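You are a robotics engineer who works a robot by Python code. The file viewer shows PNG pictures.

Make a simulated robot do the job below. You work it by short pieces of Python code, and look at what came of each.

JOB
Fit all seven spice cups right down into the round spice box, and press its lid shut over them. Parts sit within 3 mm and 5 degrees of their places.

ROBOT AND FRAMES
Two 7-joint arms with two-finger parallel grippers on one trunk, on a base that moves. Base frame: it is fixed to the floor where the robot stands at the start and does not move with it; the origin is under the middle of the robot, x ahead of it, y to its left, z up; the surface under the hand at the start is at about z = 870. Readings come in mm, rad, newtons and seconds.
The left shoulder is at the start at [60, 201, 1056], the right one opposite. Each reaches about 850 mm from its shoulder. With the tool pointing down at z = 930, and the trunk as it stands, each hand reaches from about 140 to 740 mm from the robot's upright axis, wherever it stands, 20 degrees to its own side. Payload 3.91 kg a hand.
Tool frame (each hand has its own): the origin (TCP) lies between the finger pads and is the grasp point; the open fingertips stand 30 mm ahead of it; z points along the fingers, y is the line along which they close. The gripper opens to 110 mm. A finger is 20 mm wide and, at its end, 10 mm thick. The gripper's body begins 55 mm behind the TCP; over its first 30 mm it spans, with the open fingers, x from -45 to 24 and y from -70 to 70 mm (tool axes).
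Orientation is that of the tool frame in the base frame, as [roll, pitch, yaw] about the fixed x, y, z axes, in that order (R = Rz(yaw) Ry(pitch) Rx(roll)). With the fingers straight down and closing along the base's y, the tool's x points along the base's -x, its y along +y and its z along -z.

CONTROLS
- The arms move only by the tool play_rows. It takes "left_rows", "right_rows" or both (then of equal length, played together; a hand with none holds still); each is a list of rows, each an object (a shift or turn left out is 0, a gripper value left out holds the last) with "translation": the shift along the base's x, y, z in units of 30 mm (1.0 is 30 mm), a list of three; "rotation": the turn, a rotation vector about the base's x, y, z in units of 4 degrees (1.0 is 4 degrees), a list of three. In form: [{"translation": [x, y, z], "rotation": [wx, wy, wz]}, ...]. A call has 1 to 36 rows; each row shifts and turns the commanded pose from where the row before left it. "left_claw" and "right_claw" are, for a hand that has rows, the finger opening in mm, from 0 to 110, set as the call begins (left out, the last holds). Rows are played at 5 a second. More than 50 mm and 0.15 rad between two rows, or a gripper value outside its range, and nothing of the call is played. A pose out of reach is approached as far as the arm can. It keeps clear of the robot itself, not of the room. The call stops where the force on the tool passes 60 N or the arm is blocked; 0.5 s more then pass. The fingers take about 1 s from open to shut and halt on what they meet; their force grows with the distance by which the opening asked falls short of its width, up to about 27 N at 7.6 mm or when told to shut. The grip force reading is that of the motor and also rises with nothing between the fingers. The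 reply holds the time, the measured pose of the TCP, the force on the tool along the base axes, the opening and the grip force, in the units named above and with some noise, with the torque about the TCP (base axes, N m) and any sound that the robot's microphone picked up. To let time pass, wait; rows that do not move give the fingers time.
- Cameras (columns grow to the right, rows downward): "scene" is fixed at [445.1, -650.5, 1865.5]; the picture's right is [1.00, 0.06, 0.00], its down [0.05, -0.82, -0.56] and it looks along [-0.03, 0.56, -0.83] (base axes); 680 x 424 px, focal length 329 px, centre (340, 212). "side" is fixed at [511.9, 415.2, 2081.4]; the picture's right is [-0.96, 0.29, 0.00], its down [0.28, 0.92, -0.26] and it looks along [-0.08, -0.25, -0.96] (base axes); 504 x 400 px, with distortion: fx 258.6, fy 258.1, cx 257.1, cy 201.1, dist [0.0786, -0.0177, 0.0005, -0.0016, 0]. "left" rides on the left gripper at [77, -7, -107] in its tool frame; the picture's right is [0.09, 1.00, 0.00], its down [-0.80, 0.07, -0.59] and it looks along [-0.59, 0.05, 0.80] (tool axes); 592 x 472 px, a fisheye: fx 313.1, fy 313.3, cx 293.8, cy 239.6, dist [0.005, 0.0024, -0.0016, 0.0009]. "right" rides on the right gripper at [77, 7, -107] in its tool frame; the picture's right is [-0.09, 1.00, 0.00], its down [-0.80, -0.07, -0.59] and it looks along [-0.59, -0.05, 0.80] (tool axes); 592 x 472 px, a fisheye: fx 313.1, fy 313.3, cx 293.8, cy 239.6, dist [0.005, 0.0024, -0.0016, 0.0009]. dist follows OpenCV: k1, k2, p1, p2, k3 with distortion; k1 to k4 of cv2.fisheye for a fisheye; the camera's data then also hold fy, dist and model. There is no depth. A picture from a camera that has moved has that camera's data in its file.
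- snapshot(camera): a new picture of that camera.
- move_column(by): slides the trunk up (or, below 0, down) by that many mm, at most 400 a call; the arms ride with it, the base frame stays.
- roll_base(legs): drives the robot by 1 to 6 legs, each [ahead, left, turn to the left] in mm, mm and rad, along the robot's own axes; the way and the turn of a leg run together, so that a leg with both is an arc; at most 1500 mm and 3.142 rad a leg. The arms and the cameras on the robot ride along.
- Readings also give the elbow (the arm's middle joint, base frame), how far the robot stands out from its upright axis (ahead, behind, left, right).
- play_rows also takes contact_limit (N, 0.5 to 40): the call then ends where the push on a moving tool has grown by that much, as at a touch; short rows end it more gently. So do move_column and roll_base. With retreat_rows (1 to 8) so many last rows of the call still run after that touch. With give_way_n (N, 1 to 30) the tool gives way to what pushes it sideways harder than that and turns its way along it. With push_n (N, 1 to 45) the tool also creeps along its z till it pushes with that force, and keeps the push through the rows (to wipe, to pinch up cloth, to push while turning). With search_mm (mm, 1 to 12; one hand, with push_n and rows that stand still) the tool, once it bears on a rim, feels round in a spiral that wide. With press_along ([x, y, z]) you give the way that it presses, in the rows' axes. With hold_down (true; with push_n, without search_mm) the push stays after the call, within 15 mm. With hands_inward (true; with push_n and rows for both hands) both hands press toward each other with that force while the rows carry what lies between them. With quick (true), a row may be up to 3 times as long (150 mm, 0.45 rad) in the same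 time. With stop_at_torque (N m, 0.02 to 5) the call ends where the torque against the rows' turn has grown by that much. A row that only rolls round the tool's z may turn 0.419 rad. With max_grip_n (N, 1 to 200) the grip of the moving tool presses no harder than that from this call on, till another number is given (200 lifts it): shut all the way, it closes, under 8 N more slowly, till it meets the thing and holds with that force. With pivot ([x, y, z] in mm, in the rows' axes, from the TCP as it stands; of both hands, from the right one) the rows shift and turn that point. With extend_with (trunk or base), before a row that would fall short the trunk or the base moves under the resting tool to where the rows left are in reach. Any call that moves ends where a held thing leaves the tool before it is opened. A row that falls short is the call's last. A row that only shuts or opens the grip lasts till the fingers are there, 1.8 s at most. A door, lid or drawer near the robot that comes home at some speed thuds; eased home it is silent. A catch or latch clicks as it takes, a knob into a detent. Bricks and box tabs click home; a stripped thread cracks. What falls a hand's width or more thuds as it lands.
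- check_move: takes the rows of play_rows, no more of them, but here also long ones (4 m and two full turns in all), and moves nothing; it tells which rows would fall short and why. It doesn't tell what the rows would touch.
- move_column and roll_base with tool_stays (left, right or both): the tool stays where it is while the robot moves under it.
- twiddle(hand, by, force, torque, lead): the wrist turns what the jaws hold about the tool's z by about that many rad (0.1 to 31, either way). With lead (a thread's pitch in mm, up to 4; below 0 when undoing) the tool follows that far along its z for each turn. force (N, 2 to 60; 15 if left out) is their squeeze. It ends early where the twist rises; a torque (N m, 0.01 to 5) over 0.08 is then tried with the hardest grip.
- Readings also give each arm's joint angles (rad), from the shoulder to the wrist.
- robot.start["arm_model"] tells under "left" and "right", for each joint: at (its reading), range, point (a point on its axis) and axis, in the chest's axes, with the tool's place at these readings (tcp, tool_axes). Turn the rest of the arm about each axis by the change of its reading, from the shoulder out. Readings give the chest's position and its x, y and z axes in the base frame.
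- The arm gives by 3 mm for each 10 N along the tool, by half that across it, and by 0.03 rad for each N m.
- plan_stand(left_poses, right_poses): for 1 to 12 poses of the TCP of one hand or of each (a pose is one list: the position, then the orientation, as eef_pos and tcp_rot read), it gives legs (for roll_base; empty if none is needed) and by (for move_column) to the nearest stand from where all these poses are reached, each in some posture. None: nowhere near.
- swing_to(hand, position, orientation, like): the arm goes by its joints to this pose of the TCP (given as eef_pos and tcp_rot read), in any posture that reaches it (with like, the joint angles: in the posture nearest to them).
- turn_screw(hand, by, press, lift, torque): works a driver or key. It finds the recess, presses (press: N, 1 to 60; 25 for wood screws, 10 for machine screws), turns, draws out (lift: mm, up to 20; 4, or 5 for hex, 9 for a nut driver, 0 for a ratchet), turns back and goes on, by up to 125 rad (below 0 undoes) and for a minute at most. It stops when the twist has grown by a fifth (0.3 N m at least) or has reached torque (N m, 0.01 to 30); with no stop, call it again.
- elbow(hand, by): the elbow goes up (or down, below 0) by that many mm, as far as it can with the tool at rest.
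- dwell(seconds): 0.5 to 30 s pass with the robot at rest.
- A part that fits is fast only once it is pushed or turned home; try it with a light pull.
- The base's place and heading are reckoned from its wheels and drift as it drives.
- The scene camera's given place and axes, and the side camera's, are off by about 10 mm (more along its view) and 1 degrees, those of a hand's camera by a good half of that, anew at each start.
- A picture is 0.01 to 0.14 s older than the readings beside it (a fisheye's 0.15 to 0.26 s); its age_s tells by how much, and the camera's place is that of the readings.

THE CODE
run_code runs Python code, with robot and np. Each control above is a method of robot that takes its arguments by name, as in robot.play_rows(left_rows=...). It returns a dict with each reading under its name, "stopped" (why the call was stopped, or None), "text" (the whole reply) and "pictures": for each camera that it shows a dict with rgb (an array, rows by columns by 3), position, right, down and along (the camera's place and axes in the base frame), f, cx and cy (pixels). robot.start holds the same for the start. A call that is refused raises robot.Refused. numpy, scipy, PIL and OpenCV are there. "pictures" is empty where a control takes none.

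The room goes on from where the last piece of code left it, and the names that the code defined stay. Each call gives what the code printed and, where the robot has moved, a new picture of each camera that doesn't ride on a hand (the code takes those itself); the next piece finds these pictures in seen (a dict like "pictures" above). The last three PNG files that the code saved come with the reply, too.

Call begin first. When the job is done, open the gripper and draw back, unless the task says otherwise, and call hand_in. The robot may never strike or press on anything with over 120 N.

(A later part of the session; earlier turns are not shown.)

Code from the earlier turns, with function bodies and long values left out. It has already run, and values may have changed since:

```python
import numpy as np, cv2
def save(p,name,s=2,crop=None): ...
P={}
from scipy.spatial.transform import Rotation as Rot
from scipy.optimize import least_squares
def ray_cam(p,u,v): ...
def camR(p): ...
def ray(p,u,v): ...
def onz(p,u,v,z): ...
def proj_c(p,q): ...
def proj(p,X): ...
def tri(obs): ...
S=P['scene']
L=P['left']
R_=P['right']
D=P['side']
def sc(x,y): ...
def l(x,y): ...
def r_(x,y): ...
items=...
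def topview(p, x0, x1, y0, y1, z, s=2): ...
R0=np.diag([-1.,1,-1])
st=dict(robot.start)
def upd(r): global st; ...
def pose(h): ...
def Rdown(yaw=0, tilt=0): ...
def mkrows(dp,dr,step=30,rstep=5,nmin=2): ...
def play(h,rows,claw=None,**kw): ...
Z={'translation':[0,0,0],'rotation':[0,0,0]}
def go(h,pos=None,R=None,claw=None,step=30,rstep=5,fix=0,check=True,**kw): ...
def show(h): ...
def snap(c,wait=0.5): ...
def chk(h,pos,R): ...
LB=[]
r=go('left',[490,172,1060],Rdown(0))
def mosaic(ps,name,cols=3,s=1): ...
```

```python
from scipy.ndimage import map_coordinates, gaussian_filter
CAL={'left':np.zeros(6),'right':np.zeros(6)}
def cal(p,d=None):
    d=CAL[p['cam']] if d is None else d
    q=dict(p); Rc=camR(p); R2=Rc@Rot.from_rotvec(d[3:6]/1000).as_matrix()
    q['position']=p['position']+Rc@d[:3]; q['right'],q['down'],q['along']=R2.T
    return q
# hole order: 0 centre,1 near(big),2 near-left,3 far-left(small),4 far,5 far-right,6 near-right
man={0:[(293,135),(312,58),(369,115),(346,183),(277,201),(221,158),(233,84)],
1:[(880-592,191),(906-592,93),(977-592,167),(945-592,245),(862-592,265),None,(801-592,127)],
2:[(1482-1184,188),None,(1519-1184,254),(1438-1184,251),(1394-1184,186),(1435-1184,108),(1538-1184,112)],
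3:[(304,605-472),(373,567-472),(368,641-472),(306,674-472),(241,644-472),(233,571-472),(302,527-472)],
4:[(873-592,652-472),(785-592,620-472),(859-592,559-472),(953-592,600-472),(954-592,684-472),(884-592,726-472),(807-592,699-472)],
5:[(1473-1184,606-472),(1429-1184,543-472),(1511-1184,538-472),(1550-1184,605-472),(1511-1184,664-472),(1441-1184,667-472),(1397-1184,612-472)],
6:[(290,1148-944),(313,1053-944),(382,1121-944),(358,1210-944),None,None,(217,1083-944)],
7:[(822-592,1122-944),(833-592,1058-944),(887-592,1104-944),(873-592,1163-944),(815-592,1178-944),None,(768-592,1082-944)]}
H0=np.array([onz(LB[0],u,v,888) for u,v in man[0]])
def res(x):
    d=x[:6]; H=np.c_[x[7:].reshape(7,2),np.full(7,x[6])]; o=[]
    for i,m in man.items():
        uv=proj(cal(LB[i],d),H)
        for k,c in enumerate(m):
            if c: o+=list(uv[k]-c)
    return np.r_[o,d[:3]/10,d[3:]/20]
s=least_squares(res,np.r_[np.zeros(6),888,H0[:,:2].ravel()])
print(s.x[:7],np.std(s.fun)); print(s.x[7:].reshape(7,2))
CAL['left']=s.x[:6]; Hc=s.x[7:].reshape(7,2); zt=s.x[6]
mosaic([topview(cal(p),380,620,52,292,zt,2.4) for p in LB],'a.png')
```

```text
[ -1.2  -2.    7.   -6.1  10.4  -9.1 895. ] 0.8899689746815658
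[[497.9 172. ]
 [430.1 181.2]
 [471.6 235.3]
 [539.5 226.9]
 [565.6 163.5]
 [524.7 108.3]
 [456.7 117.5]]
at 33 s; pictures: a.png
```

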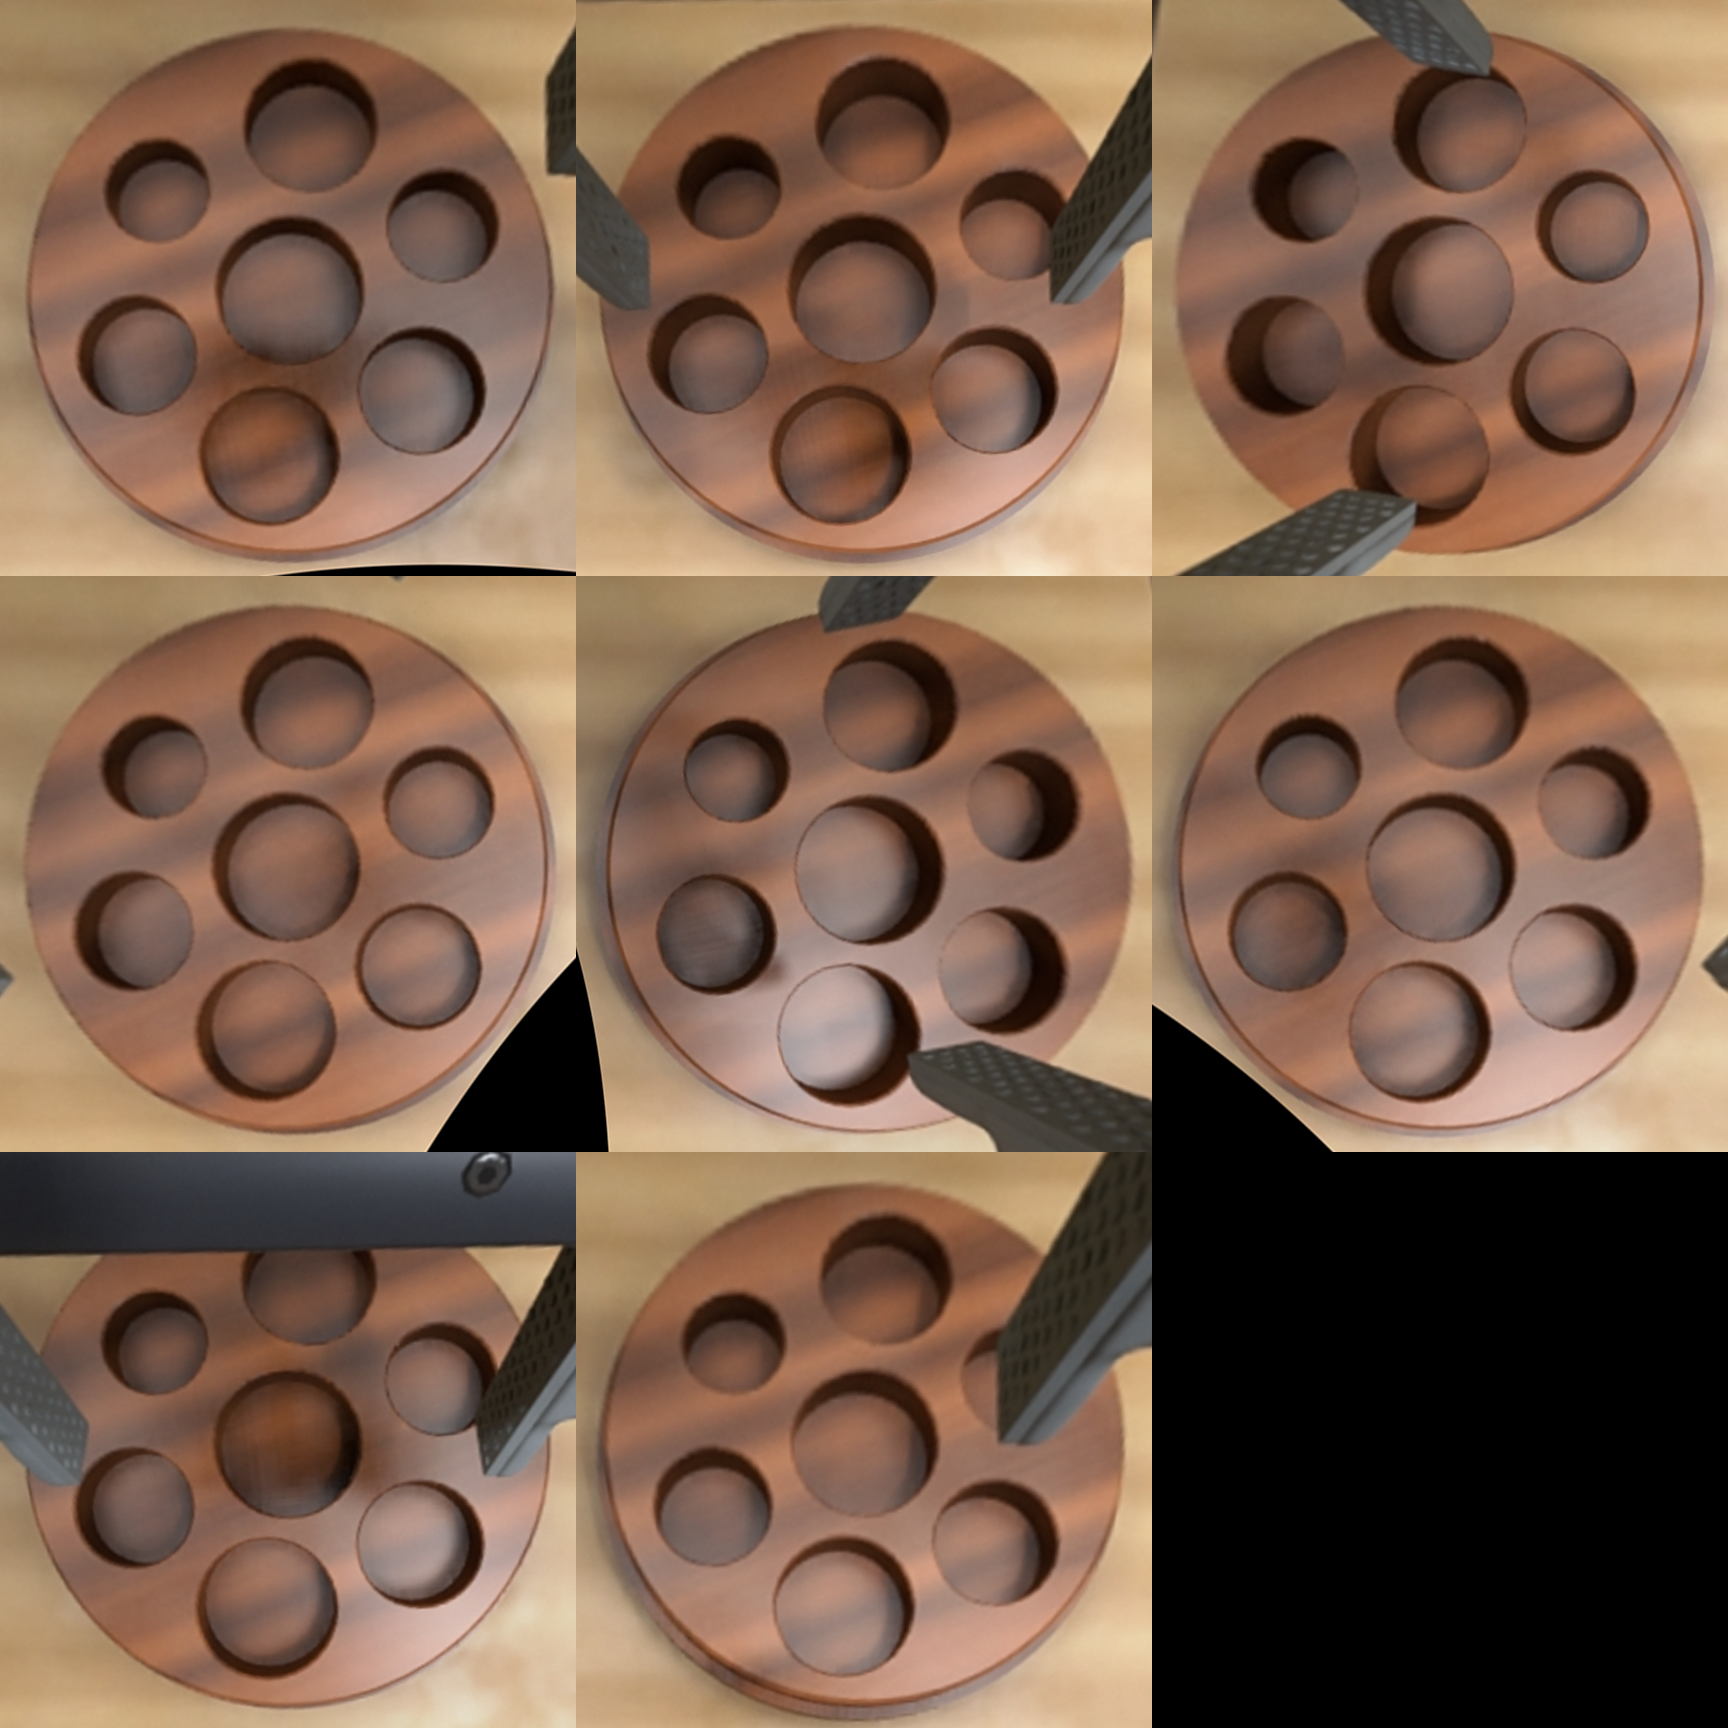

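```python
def fingermask(p):
    # rough mask of gripper in the image (True = free)
    m=np.ones((472,592),np.uint8)
    w=p['w']/2
    Rt=p['tR']; q=cal(p)
    for sg in(-1,1):
        pts=[[x,sg*y,z] for x in(-13,13) for y,z in((w-2,33),(w+13,33),(w-2,0),(w+20,0),(w-2,-30),(w+24,-30),(w-2,-55),(w+26,-55))]
        uv=proj(q,np.array(pts)@Rt.T+p['tp'])
        cv2.fillConvexPoly(m,cv2.convexHull(uv.astype(np.int32)),0)
    m[284:]=0
    yy,xx=np.mgrid[:472,:592]; m[np.hypot(xx-294,yy-238)>345]=0
    m[:3]=0;m[:,:3]=0;m[:,-3:]=0
    return m
def edges(p,c,r,z,rng=2.5,n=72,sign=1,thr=3,chan=None,mask=True):
    q=cal(p); g=np.asarray(p['rgb']).astype(float); g=g.mean(2) if chan is None else chan(g)
    th=np.linspace(0,2*np.pi,n,endpoint=False); rr=np.arange(r-rng-.5,r+rng+.51,0.1)
    X=np.stack([c[0]+np.cos(th)[:,None]*rr,c[1]+np.sin(th)[:,None]*rr,np.full((n,len(rr)),z)],-1)
    uv=proj(q,X.reshape(-1,3)).reshape(n,-1,2)
    I=map_coordinates(g,[uv[...,1],uv[...,0]],order=3,mode='nearest')
    I=gaussian_filter(I,(0,2)); G=np.gradient(I,axis=1)*10
    G=np.abs(G) if sign==0 else G*sign
    m=fingermask(p) if mask else np.ones((472,592),np.uint8); out=[]
    for i in range(n):
        j=5+np.argmax(G[i,5:-5]); u,v=uv[i,j]
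        if j in(5,len(rr)-6) or G[i,j]<thr: continue
        if not(0<=u<591 and 0<=v<471) or not m[int(v),int(u)]: continue
        out.append((u,v,G[i,j]))
    return np.array(out).reshape(-1,3)
Hd=np.array([61,57.5,49,43,55,46,52.5])
def boxedges(ps,Hc,Hd,zt,rng=2.5):
    E=[]
    for i,p in enumerate(ps):
        for k in range(7):
            e=edges(p,Hc[k],Hd[k]/2,zt,rng=rng,thr=12)
            if len(e)>5: E.append((i,k,e))
    return E
def fitbox(ps,Hc,Hd,zt,cam,freecal=True,fixgeom=False,rng=2.5,sig=0.5,fixz=False):
    E=boxedges(ps,Hc,Hd,zt,rng); n=len(ps)
    def res(x):
        d=x[:6] if freecal else CAL[cam]; z=zt if fixz else x[6]; C=x[7:21].reshape(7,2); Dm=x[21:28]; off=x[28:].reshape(n,3); o=[]
        qs=[cal(p,d) for p in ps]
        for i,k,e in E:
            q=dict(qs[i]); q['position']=q['position']+off[i]
            W=onz(q,e[:,0],e[:,1],z)
            o.append((np.linalg.norm(W[:,:2]-C[k],axis=1)-Dm[k]/2)/0.6)
        return np.r_[np.concatenate(o),off.ravel()/sig,x[:3]/5,x[3:6]/10]
    s=least_squares(res,np.r_[CAL[cam],zt,Hc.ravel(),Hd,np.zeros(3*n)],loss='soft_l1')
    x=s.x; print('rms',np.std(s.fun)*.6,'cal',x[:6],'z',x[6]); print('D',x[21:28]); print(x[7:21].reshape(7,2).T); print('off',x[28:].reshape(n,3).T)
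    return x[:6],x[6],x[7:21].reshape(7,2),x[21:28]
for it in range(2):
    CAL['left'],zt,Hc,Hd=fitbox(LB,Hc,Hd,zt,'left')
# project finger corners
p=LB[0]; q=cal(p); im=cv2.resize(np.asarray(p['rgb']).astype(np.uint8),None,fx=3,fy=3,interpolation=cv2.INTER_CUBIC)
for qq,col in((p,(255,0,0)),(q,(0,255,0))):
    pts=np.array([[x,sg*y,z] for sg in(-1,1) for x in(-10,10) for y,z in((55,30),(65,30),(55,0))])
    for u,v in proj(qq,pts@p['tR'].T+p['tp']): cv2.circle(im,(int(u*3+1),int(v*3+1)),3,col,-1)
save(im,'a.png',1,(200,400,1600,1000))
```

```text
rms 0.35845773130929276 cal [-0.6 -1.3 17.6 -0.7  5.9  6.5] z 901.5114683325462
D [57.8 54.9 46.6 40.5 51.6 43.6 49.5]
[[498.4 434.7 474.4 538.1 562.  522.4 458.7]
 [172.6 181.6 232.4 223.3 163.5 112.8 121.9]]
off [[-0.1  0.5 -0.4 -0.4  0.4 -0.5 -0.   3.7]
 [ 0.4 -0.8  2.2 -0.5  1.  -0.3  0.4 -2.9]
 [-2.2  2.   0.8 -1.5  1.4 -2.6  2.1 -0.7]]
rms 0.3592462316226201 cal [-0.7 -1.2 17.8  0.3  6.4  6.8] z 901.4697009366633
D [57.9 54.9 46.6 40.5 51.6 43.6 49.6]
[[498.3 434.7 474.4 538.1 562.  522.3 458.7]
 [172.6 181.6 232.4 223.3 163.6 112.9 122. ]]
off [[-0.1  0.5 -0.4 -0.4  0.4 -0.6 -0.   3.4]
 [ 0.4 -0.8  2.1 -0.5  1.1 -0.4  0.4 -2.7]
 [-2.2  1.6  0.4 -1.5  1.2 -2.6  2.1 -0.3]]
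at 33 s; pictures: a.png
```

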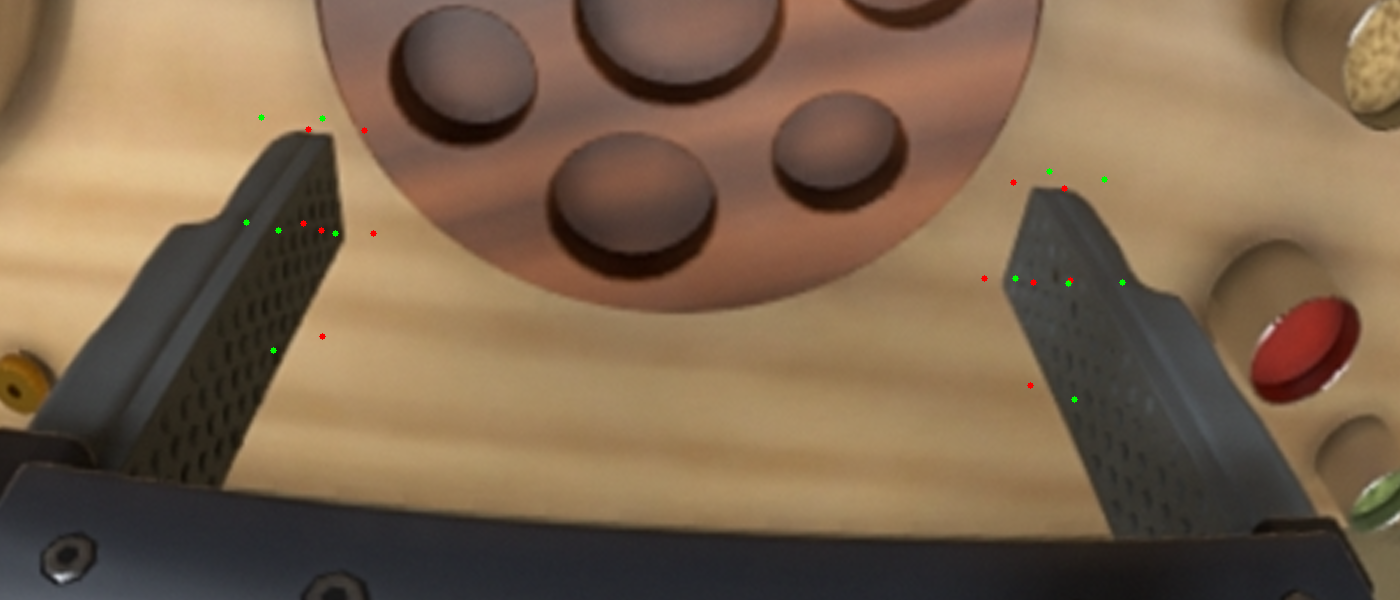

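```python
FT={'left':[([10,-55,30],(532/3-1/3,535/3-1/3)),([-10,-55,30],(544/3-1/3,638/3-1/3)),([10,55,30],(1233/3-1/3,587/3-1/3)),([-10,55,30],(1204/3-1/3,682/3-1/3))],'right':[]}
def circres(q,e,c,r,z):
    W=onz(q,e[:,0],e[:,1],z); d=W[:,:2]-c; nr=np.linalg.norm(d,axis=1); u=d/nr[:,None]
    A=np.c_[c+u*r,np.full(len(u),z)]; T=np.c_[-u[:,1],u[:,0],np.zeros(len(u))]
    a=proj(q,A); t=proj(q,A+T*0.1)-a; t/=np.linalg.norm(t,axis=1,keepdims=True)
    w=e[:,:2]-a
    return w[:,0]*t[:,1]-w[:,1]*t[:,0]
def fitbox(ps,Hc,Hd,zt,cam,freecal=True,rng=2.5,sig=0.3,fixz=False,ftw=1,fixD=False):
    E=boxedges(ps,Hc,Hd,zt,rng); n=len(ps)
    EE={}
    def res(x):
        d=x[:6] if freecal else CAL[cam]; z=zt if fixz else x[6]; C=x[7:21].reshape(7,2); Dm=Hd if fixD else x[21:28]; off=x[28:].reshape(n,6); o=[]
        qs=[cal(p,d+np.r_[off[i,:3],off[i,3:]]) for i,p in enumerate(ps)]
        for i,k,e in E: o.append(circres(qs[i],e,C[k],Dm[k]/2,z)*np.minimum(e[:,2]/30,1))
        f=[]
        q=cal(ps[0],d)
        for X,uv in FT[cam]: f+=list((proj(q,np.array(X)@ps[0]['tR'].T+ps[0]['tp'])[0]-uv)*ftw)
        res.f=np.array(f); res.n=sum(map(len,o))
        return np.r_[np.concatenate(o),off[:,:3].ravel()/sig,off[:,3:].ravel()/1.0,x[:3]/5,x[3:6]/10,f]
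    s=least_squares(res,np.r_[CAL[cam],zt,Hc.ravel(),Hd,np.zeros(6*n)],loss='soft_l1')
    x=s.x; res(x); print('rms',np.std(s.fun[:res.n]).round(2),'cal',x[:6],'z',x[6].round(1),'ft',res.f); print('D',x[21:28]); print(x[7:21].reshape(7,2).T); print('off',x[28:].reshape(n,6).T)
    return x[:6],x[6],x[7:21].reshape(7,2),x[21:28]
for it in range(2):
    CAL['left'],zt,Hc,Hd=fitbox(LB,Hc,Hd,zt,'left')
_=fitbox(LB,Hc,Hd,zt,'left',ftw=0)
```

```text
rms 0.38 cal [-0.5 -2.1 11.1 -0.3  5.4  5.8] z 895.4 ft [ 1.6 -1.1  1.8  1.   0.2 -1.2 -0.7  1.2]
D [60.8 57.7 49.  42.6 54.3 45.9 52.1]
[[498.  431.1 472.8 539.8 564.9 523.3 456.4]
 [172.2 181.8 235.1 225.6 162.8 109.4 119. ]]
off [[ 0.1 -0.8  0.5 -0.2  0.4 -0.7  0.1 -0.2]
 [-0.1 -0.1  0.4 -0.1 -0.5 -0.2  0.4  1. ]
 [ 0.3 -0.1  1.  -0.5 -0.7  0.6 -0.  -0.3]
 [ 0.4  0.4 -0.4  0.5  0.7  0.1 -0.7 -2.1]
 [ 0.  -0.5  1.  -0.6  0.9 -0.6  0.2 -0.5]
 [ 0.9 -0.5  0.4 -0.1  0.5 -0.6 -0.2 -0.3]]
rms 0.38 cal [-0.4 -2.1 11.  -0.3  5.   6.6] z 895.1 ft [ 1.8 -1.   2.   1.1  0.2 -1.3 -0.7  1.1]
D [60.9 57.8 49.1 42.7 54.4 45.9 52.1]
[[498.1 431.  472.9 539.9 565.1 523.3 456.3]
 [172.2 181.8 235.2 225.7 162.7 109.3 118.9]]
off [[ 0.1 -0.8  0.4 -0.2  0.5 -0.6  0.1 -0.2]
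 [-0.1 -0.2  0.5 -0.1 -0.6 -0.2  0.4  1.4]
 [ 0.3 -0.2  0.9 -0.5 -0.6  0.6  0.  -0.3]
 [ 0.4  0.4 -0.5  0.5  0.7  0.2 -0.7 -1.5]
 [ 0.1 -0.7  1.2 -0.8  1.1 -0.6  0.2 -0.5]
 [ 1.1 -0.8  1.2 -0.   0.5 -0.6 -0.2 -0.7]]
rms 0.38 cal [-1.2 -0.9  8.8 -0.4  7.1  4. ] z 896.7 ft [ 0. -0.  0. -0. -0. -0. -0. -0.]
D [61.1 58.  49.3 42.9 54.6 46.1 52.3]
[[498.2 430.9 472.7 540.1 565.5 523.7 456.5]
 [171.9 181.3 235.1 225.7 162.6 108.9 118.3]]
off [[ 0.1 -0.7  0.5 -0.2  1.  -0.4  0.1 -0.1]
 [ 0.  -0.2  0.3 -0.1 -0.4  0.  -0.   1.3]
 [ 0.3  0.   0.8 -0.6 -0.3  0.7 -0.  -0.5]
 [ 0.1  0.4 -0.3  0.5  0.6 -0.3  0.  -1.4]
 [ 0.2 -0.7  1.3 -0.7  1.1 -0.5  0.3 -0.4]
 [ 1.1 -0.8  1.2  0.   0.5 -0.5 -0.4 -0.7]]
at 33 s; pictures: none, as the robot has not moved
```

```python
LC=[]
for pos,yaw,tilt in [([450,420,1000],0,0),([560,440,1000],0,0),([520,440,1000],70,0),([560,480,1020],30,10),([480,600,1040],30,10)]:
    print(chk('left',pos,Rdown(yaw,tilt))[:200])
    go('left',pos,Rdown(yaw,tilt)); LC.append(snap('left')); show('left')
mosaic(LC,'a.png')
go('left',[400,480,1120],Rdown(0))
RB=[]
go('right',[450,100,1120],Rdown(0))
for pos,yaw,tilt in [([480,172,1060],0,0),([470,172,985],0,0),([500,140,1000],80,0),([490,160,1060],45,0),([480,185,1000],-45,0),([490,172,990],0,-15)]:
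    print(chk('right',pos,Rdown(yaw,tilt))[:200])
    go('right',pos,Rdown(yaw,tilt)); RB.append(snap('right')); show('right')
mosaic(RB,'b.png')
```

```text
every row is in reach
left pos [ 448.8  419.4 1001.9] rot(deg) [ 0.4 -0.2  0. ] F [-0.1, 0.0, -0.2] T [0.04, -0.01, -0.03] w 110.0 g 0.1 t 35.3
every row is in reach
left pos [559.8 441.9 999.9] rot(deg) [-0.1 -0.1  0.1] F [0.5, 0.0, 0.5] T [0.02, -0.03, 0.02] w 110.0 g 0.1 t 37.2
every row is in reach
left pos [ 520.9  437.7 1000.8] rot(deg) [ 0.1  0.2 69.7] F [-0.1, 0.3, 0.4] T [0.0, 0.0, -0.01] w 110.0 g 0.1 t 41.7
every row is in reach
left pos [ 559.4  480.7 1018.8] rot(deg) [ -0.1 -10.1  29.9] F [-0.5, 0.8, 0.4] T [-0.01, 0.0, 0.0] w 110.0 g 0.1 t 44.7
every row is in reach
left pos [ 479.5  600.6 1041.1] rot(deg) [ -0.1 -10.1  29.9] F [0.3, 0.7, 0.1] T [-0.02, 0.01, 0.0] w 110.0 g 0.1 t 47.0
every row is in reach
OFF by [-2.5  1.  -3.2] 0.1
right pos [ 477.7  172.7 1056.8] rot(deg) [-0.1  0.   0. ] F [0.2, -0.8, 0.3] T [0.0, -0.01, 0.0] w 110.0 g 0.0 t 55.9
every row is in reach
right pos [470.  170.8 985.5] rot(deg) [-0.1  0.   0. ] F [0.6, -0.7, 0.9] T [0.04, 0.04, 0.0] w 110.0 g 0.1 t 57.7
every row is in reach
right pos [ 498.9  141.3 1001.8] rot(deg) [ 0.1  0.3 79.7] F [-0.2, -0.1, -0.6] T [0.01, 0.0, 0.0] w 110.0 g 0.1 t 62.9
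every row is in reach
right pos [ 490.9  159.5 1060.5] rot(deg) [-0.1 -0.2 45. ] F [-0.2, 0.6, 0.1] T [0.02, 0.0, 0.02] w 110.0 g 0.0 t 65.9
every row is in reach
right pos [ 480.2  184.4 1000.9] rot(deg) [  0.   -0.2 -44.7] F [0.2, -0.2, -0.7] T [0.05, 0.0, 0.01] w 110.0 g 0.1 t 71.5
every row is in reach
right pos [490.3 171.7 990.1] rot(deg) [ 0.3 15.1 -0.1] F [-1.0, -0.2, 0.2] T [-0.04, -0.01, -0.02] w 110.0 g 0.0 t 74.8
at 75 s; pictures: scene, side, a.png, b.png
```

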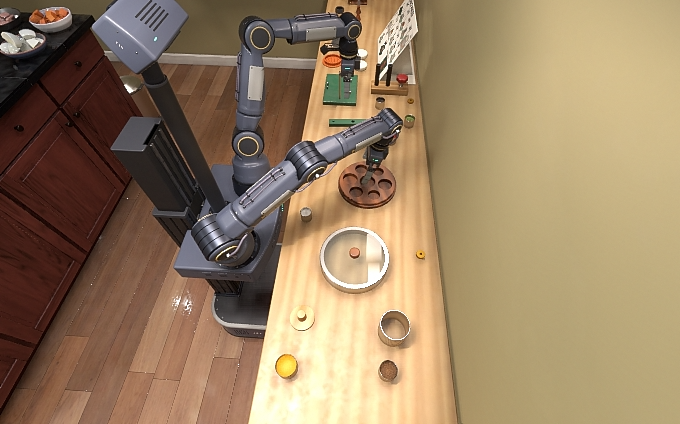

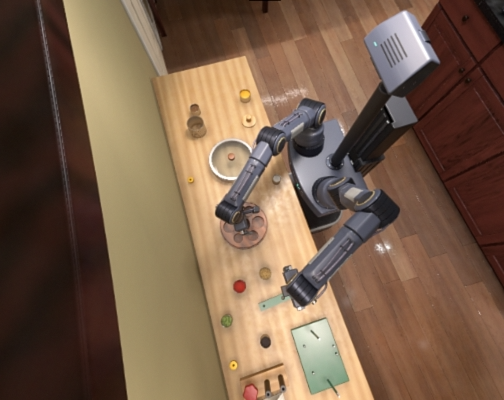

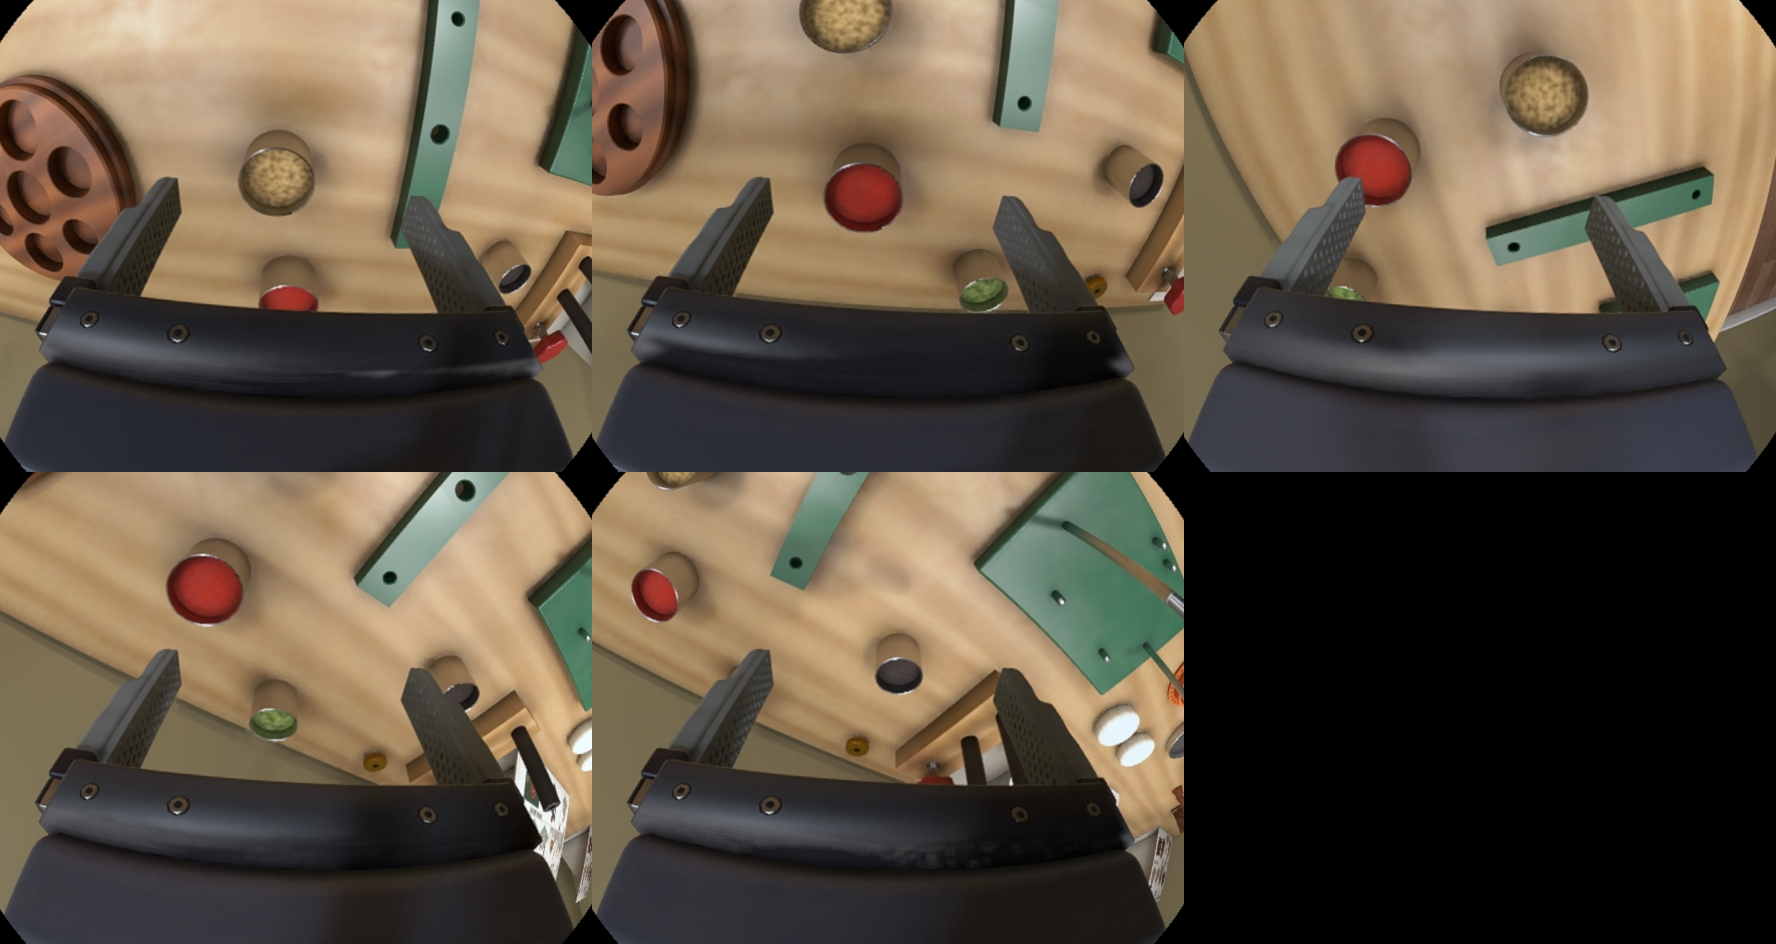

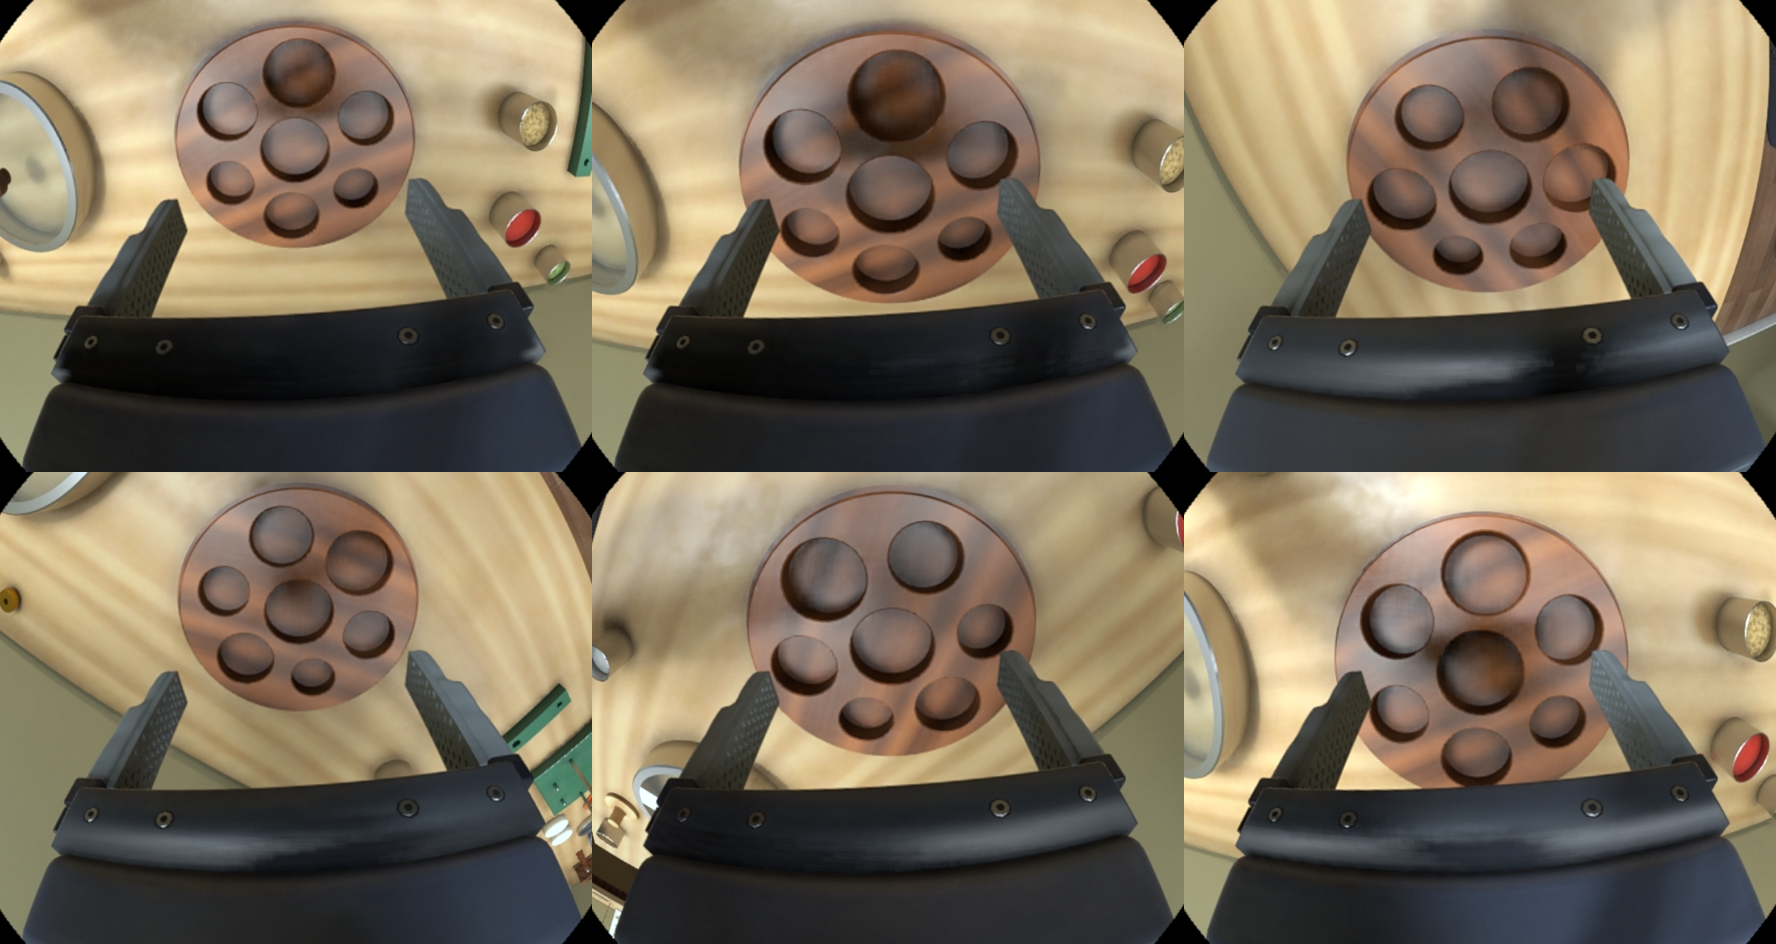

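```python
manR={0:[(295,150),(299,73),(366,116),(355,188),(291,215),(230,182),(227,110)],
1:[(890-592,195),(896-592,96),(981-592,153),(965-592,239),(886-592,269),(810-592,233),(802-592,146)],
2:[(1490-1184,186),None,(1538-1184,246),(1458-1184,255),(1402-1184,199),(1429-1184,117),(1530-1184,104)],
3:[(299,611-472),(358,563-472),(368,634-472),(313,676-472),(246,657-472),(224,590-472),(281,537-472)],
4:[(892-592,647-472),(824-592,579-472),(926-592,556-472),(985-592,631-472),(947-592,703-472),(866-592,719-472),(804-592,665-472)],
5:[(1480-1184,671-472),(1486-1184,573-472),(1569-1184,629-472),(1557-1184,720-472),None,(1399-1184,713-472),(1397-1184,621-472)]}
FT['right']=[([10,-55,30],(177.3,199.2)),([-10,-55,30],(187,231)),([10,55,30],(409,179)),([-10,55,30],(405,213))]
def res(x):
    d=x[:6]; H=np.c_[Hc,np.full(7,zt)]+x[6:9]; o=[]
    for i,m in manR.items():
        uv=proj(cal(RB[i],d),H)
        for k,c in enumerate(m):
            if c: o+=list(uv[k]-c)
    return np.r_[o,d[:3]/10,d[3:]/20]
s=least_squares(res,np.zeros(9)); print(s.x,np.std(s.fun))
CAL['right']=s.x[:6]; HcR=Hc+s.x[6:8]; ztR=zt+s.x[8]; HdR=Hd.copy()
for it in range(2):
    CAL['right'],ztR,HcR,HdR=fitbox(RB,HcR,HdR,ztR,'right')
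_=fitbox(RB,HcR,HdR,ztR,'right',ftw=0)
RC=[]
for pos,yaw,tilt in [([440,60,1080],0,0),([300,0,1010],0,0),([300,-10,1010],60,0),([440,-165,1050],0,0),([440,-180,1040],60,0),([400,-400,1100],0,0),([290,-495,1010],0,0),([300,-480,1010],-60,0),([450,-520,1070],-20,0),([540,-500,1050],-30,0)]:
    t=chk('right',pos,Rdown(yaw,tilt))
    if 'every row' not in t: print(t); continue
    go('right',pos,Rdown(yaw,tilt)); RC.append(snap('right')); show('right')
mosaic(RC[1:],'b.png')
```

```text
[ 3.5 -2.8 10.8 -0.3 -8.7  3.3 -0.1  0.7 -3.3] 0.7674853466342408
rms 0.37 cal [-0.2 -1.9  9.7 -6.3  4.9  5.1] z 897.4 ft [-0.3 -0.4  0.9  1.3 -2.   0.5 -1.9  2.3]
D [60.6 57.4 48.7 42.3 53.9 45.4 51.8]
[[499.  432.3 473.6 540.4 565.5 524.1 457.7]
 [172.6 181.8 235.  225.8 163.3 110.2 119.5]]
off [[-0.2 -0.   0.2 -0.7  1.6  0.5]
 [ 0.2  0.2 -0.1 -0.4 -0.2 -0.4]
 [ 0.4 -0.4  0.1 -0.1  0.  -0.3]
 [-0.5 -1.5  0.5  0.9  0.1  0.6]
 [-1.1 -0.2  0.4 -0.7  1.6  1. ]
 [-0.   0.3  1.  -0.3 -0.1 -0.7]]
rms 0.37 cal [-0.4 -2.   9.7 -6.7  5.5  5.6] z 897.5 ft [-0.3 -0.3  0.9  1.3 -1.8  0.5 -1.8  2.3]
D [60.5 57.4 48.8 42.3 53.9 45.4 51.7]
[[499.  432.4 473.7 540.4 565.5 524.1 457.7]
 [172.6 181.8 235.  225.8 163.3 110.3 119.6]]
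off [[-0.2 -0.   0.2 -0.8  1.5  0.5]
 [ 0.2  0.3 -0.1 -0.4 -0.2 -0.4]
 [ 0.4 -0.5  0.1 -0.1  0.1 -0.4]
 [-0.5 -1.6  0.5  0.9  0.2  0.6]
 [-1.2 -0.   0.4 -0.8  1.8  1. ]
 [ 0.   0.1  1.5 -0.2 -0.1 -0.7]]
rms 0.37 cal [ 0.1 -4.   9.7 -7.4  5.3  5.3] z 894.4 ft [-0.  0.  0.  0. -0.  0. -0.  0.]
D [61.1 57.9 49.2 42.8 54.5 45.9 52.2]
[[498.3 431.  472.7 540.1 565.4 523.6 456.6]
 [172.8 182.1 235.9 226.5 163.4 109.9 119.3]]
off [[-0.4 -0.3  0.4 -0.6  0.6  0.3]
 [ 0.3  0.1  0.2 -0.1 -0.3 -0.2]
 [ 0.  -0.4  0.5 -0.3  0.1  0.1]
 [-0.4 -0.8 -0.   0.5  0.3  0.3]
 [-1.7 -0.4  0.6 -0.8  1.6  0.7]
 [-0.1  0.1  1.7 -0.2 -0.1 -0.6]]
right pos [ 438.6   59.8 1080.2] rot(deg) [-0.3  0.   0. ] F [0.3, 0.0, -0.3] T [0.01, 0.02, 0.01] w 110.0 g 0.0 t 77.2
right pos [ 301.9    2.  1010.7] rot(deg) [0.  0.1 0. ] F [0.7, -1.1, -0.4] T [-0.01, 0.0, -0.01] w 110.0 g 0.1 t 79.7
right pos [ 299.9  -10.9 1009.5] rot(deg) [ 0.2  0.1 59.9] F [-0.7, 0.8, 0.4] T [0.03, 0.0, 0.01] w 110.0 g 0.1 t 83.8
right pos [ 440.5 -164.4 1051.4] rot(deg) [-0.  -0.1  0.1] F [-0.1, 0.2, 1.1] T [0.0, 0.0, 0.03] w 110.0 g 0.2 t 88.3
right pos [ 440.3 -180.5 1040. ] rot(deg) [-0.1 -0.1 59.9] F [0.1, 0.1, -0.9] T [0.04, -0.02, -0.02] w 110.0 g 0.1 t 92.5
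OFF by [ 1.2  0.1 -2.8] 0.3
right pos [ 401.1 -400.  1097.1] rot(deg) [ 0.1 -0.1 -0.1] F [0.0, 0.4, -0.1] T [0.01, 0.0, -0.02] w 110.0 g 0.0 t 96.5
right pos [ 290.  -494.9 1012.9] rot(deg) [ 0.1 -0.1 -0.1] F [0.3, 0.1, 0.2] T [0.03, -0.06, 0.02] w 110.0 g 0.1 t 99.2
right pos [ 299.9 -481.2 1008.4] rot(deg) [  0.   -0.1 -60. ] F [0.1, -1.3, 0.4] T [0.03, -0.01, 0.03] w 110.0 g 0.0 t 103.1
right pos [ 449.8 -519.3 1070.6] rot(deg) [ -0.4  -0.1 -20.1] F [-0.4, 0.0, 0.7] T [0.0, 0.01, 0.0] w 110.0 g 0.0 t 106.2
right pos [ 539.  -501.6 1049.9] rot(deg) [  0.2   0.2 -29.8] F [-1.0, -0.1, -0.1] T [0.02, -0.01, 0.02] w 110.0 g 0.0 t 108.2
at 108 s; pictures: scene, side, b.png
```

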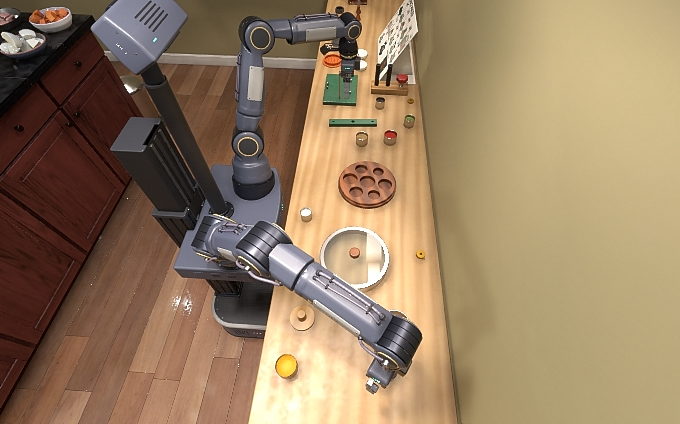

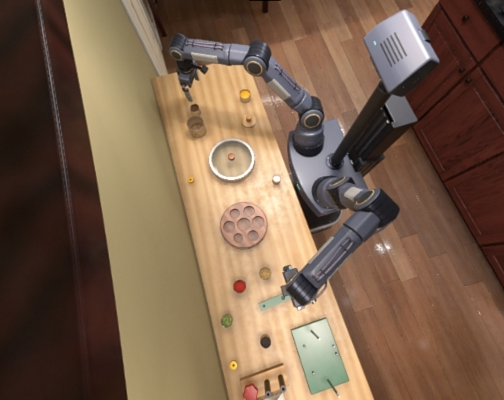

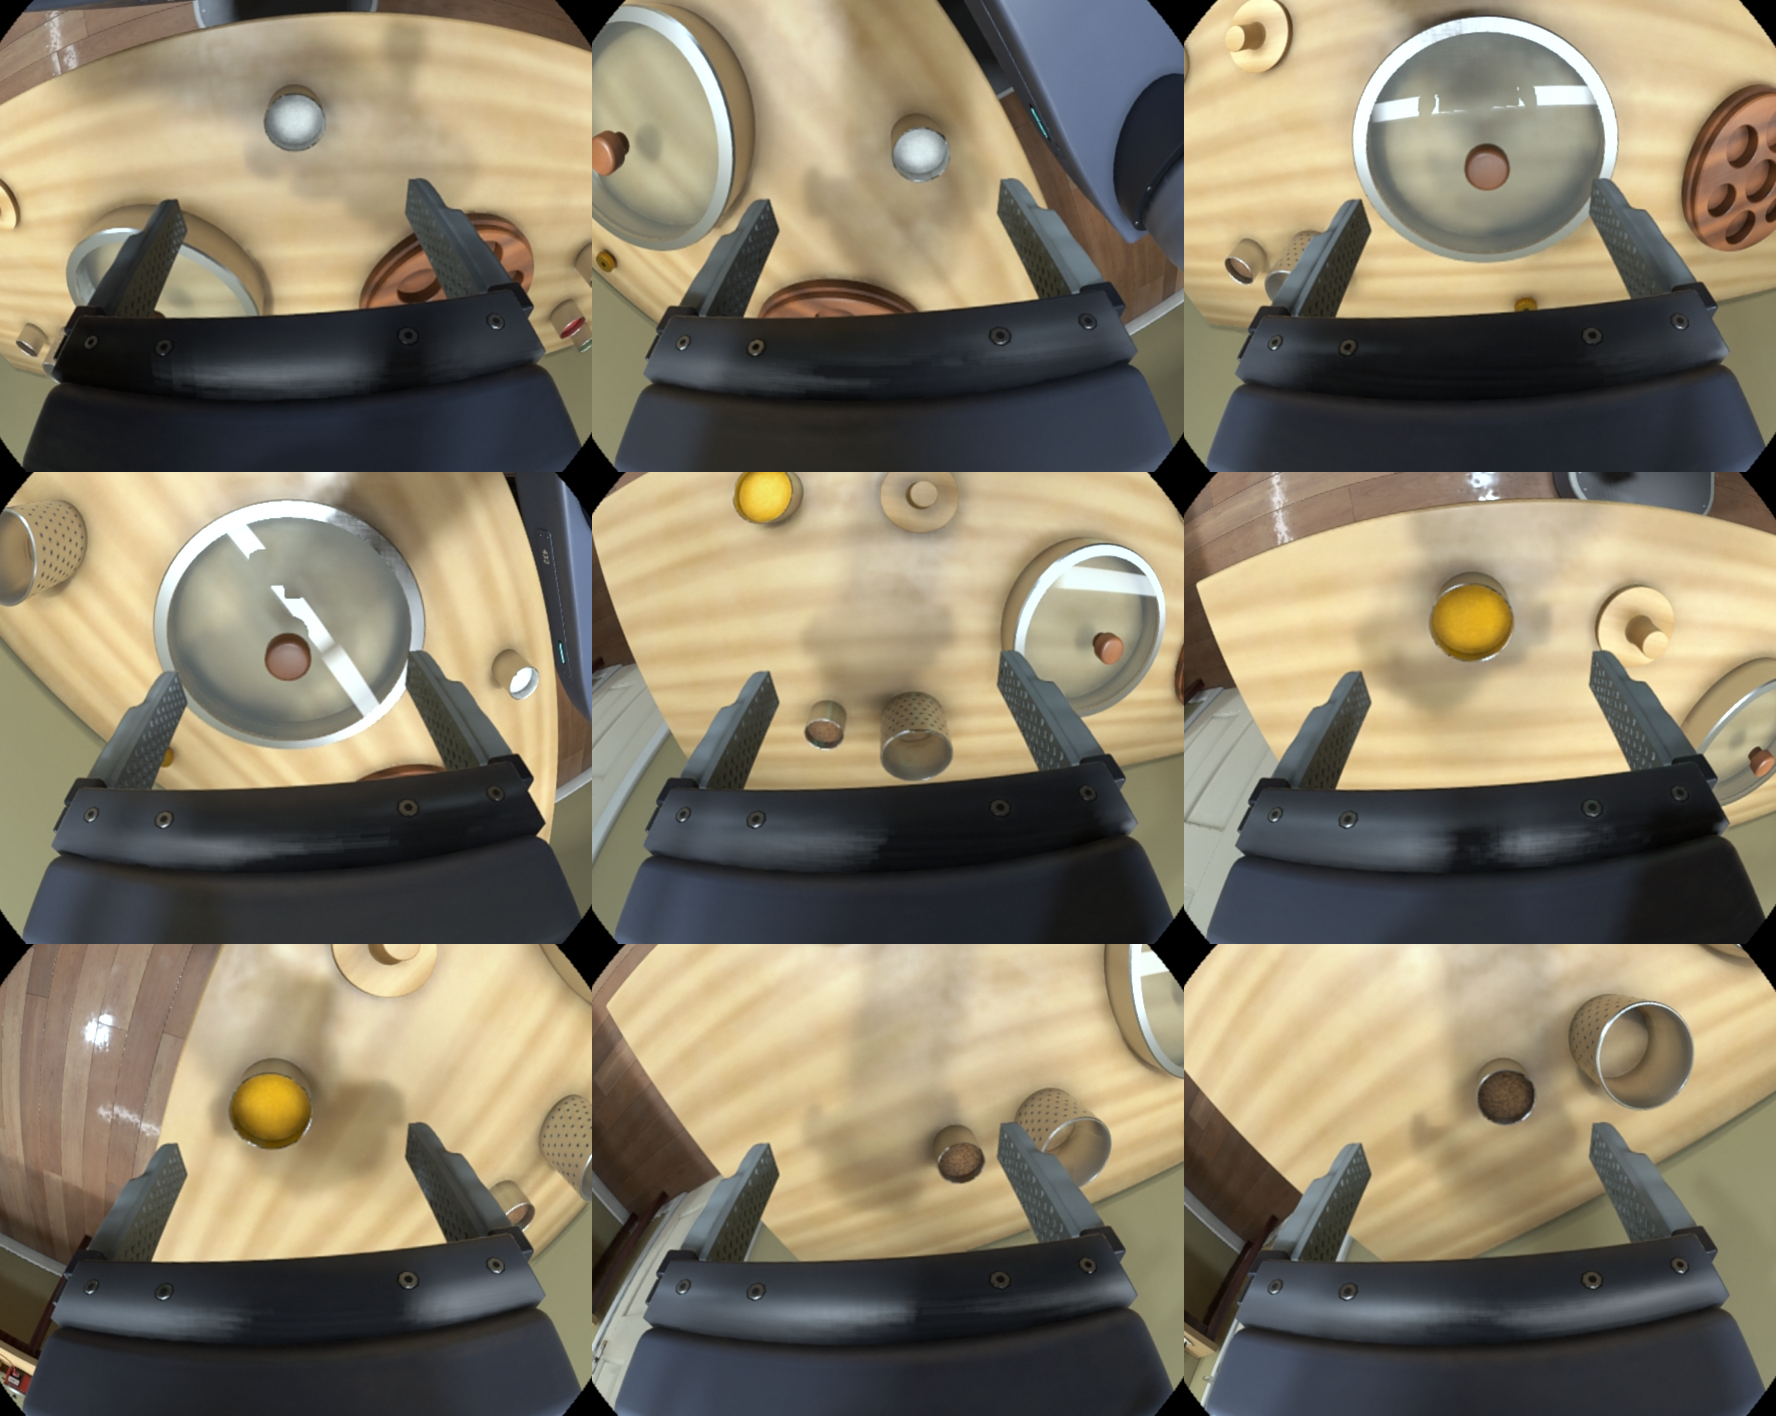

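```python
ALL=LB+RB
E=boxedges(LB,Hc,Hd,zt,2.0)+[(i+len(LB),k,e) for i,k,e in boxedges(RB,HcR,HdR,ztR,2.0)]
n=len(ALL)
def res(x):
    dd={'left':x[:6],'right':x[6:12]}; z=x[12]; C=x[13:27].reshape(7,2); Dm=x[27:34]; ro=x[34:37]; off=x[37:].reshape(n,6); o=[]
    qs=[]
    for i,p in enumerate(ALL):
        q=cal(p,dd[p['cam']]+off[i])
        if p['cam']=='right': q['position']=q['position']-ro
        qs.append(q)
    for i,k,e in E: o.append(circres(qs[i],e,C[k],Dm[k]/2,z)*np.minimum(e[:,2]/30,1))
    f=[]
    for cam,p in(('left',LB[0]),('right',RB[0])):
        q=cal(p,dd[cam])
        for X,uv in FT[cam]: f+=list((proj(q,np.array(X)@p['tR'].T+p['tp'])[0]-uv)*0.4)
    res.f=np.array(f)/0.4
    return np.r_[np.concatenate(o),off[:,:3].ravel()/0.35,off[:,3:].ravel()/1.0,x[:3]/8,x[3:6]/10,x[6:9]/8,x[9:12]/10,ro/0.7,f]
s=least_squares(res,np.r_[CAL['left'],CAL['right'],zt,Hc.ravel(),Hd,np.zeros(3+6*n)],loss='soft_l1'); x=s.x; res(x)
print(x[:6],x[6:12],x[12],x[27:34],x[34:37],res.f,sep='\n'); print(x[13:27].reshape(7,2).T)
CAL['left']=x[:6];CAL['right']=x[6:12];zt=x[12];Hc=x[13:27].reshape(7,2);Hd=x[27:34]
cm={'tan':[(LC[0],276,182),(LC[2],1546-1184,95),(LB[0],529,152),(LB[7],1053-592,1125-944)],
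'red':[(LC[1],863-592,198),(LC[2],1373-1184,170),(LC[3],205,589-472),(LC[4],655-592,594-472)],
'green':[(LC[1],983-592,294),(LC[3],273,724-472),(LB[0],528,298)],
'black':[(LC[1],1146-592,185),(LC[4],899-592,676-472),(LC[0],515,278)],
'white':[(RC[1],295,122),(RC[2],921-592,154),(RC[4],523,682-472)],
'yellow':[(RC[6],1471-1184,623-472),(RC[7],270,1111-944),(RC[5],763-592,494-472)],
'brown':[(RC[9],1506-1184,1098-944),(RC[8],961-592,1162-944),(RC[5],824-592,734-472)],
'knob':[(RC[3],1487-1184,167),(RC[4],288,657-472),(RC[5],1108-592,649-472),(RC[6],1761-1184,763-472)]}
CUP={}; ims=[]
for k,o in cm.items():
    X,e=tri([(cal(p),u,v) for p,u,v in o]); print(k,X,e); CUP[k]=X
for k,o in cm.items():
    X=CUP[k]; z=X[2] if k=='knob' else 914
    for p,u,v in o[:3]:
        im=topview(cal(p),X[0]-36,X[0]+36,X[1]-36,X[1]+36,z,4)[:288,:288].copy()
        ims.append(im)
mosaic(ims,'a.png',6)
```

```text
[-1.  -1.5 10.1 -0.2  7.2  4.9]
[ 0.2 -2.8  8.7 -6.8  3.9  5.7]
895.8746956614436
[61.  57.8 49.2 42.7 54.4 45.9 52.2]
[0.4 0.4 0.1]
[ 3.  -1.9  3.   0.  -0.1 -1.8 -1.   0.4 -0.1  1.5  1.1  2.8 -3.1  2.4 -3.   3.9]
[[498.2 431.  472.7 539.9 565.2 523.5 456.5]
 [172.2 181.6 235.2 225.8 162.8 109.3 118.7]]
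tan [470.1 411.  904.2] [array([-1. , -2.5]), array([-0.9,  0.8]), array([-0. , -1.1]), array([0.4, 2.2])]
red [593.  428.5 905.1] [array([ 1.6, -1.1]), array([-0.4,  0.2]), array([-1.6, -0.4]), array([-0.1,  0.2])]
green [675.8 538.5 911.8] [array([ 1.5, -0.3]), array([-1.1, -1.1]), array([-0. ,  0.5])]
black [549.3 662.8 908.8] [array([ 0.7, -0.4]), array([0.3, 0.4]), array([-1. ,  0.1])]
white [281.2   5.3 910.2] [array([-0.8, -1.8]), array([-1. ,  1.1]), array([-0.1,  0.3])]
yellow [ 290.7 -497.4  908.3] [array([-1.3,  1.3]), array([ 0.5, -1.3]), array([-0.1, -0.7])]
brown [ 567.4 -491.8  905.9] [array([ 0.7, -0.7]), array([-0.1,  1. ]), array([-0.4, -0.5])]
knob [ 459.6 -157.9  932.6] [array([-0.7,  0.8]), array([-0.5, -0. ]), array([ 1.5, -0.3]), array([-0.7, -0.5])]
at 108 s; pictures: a.png
```

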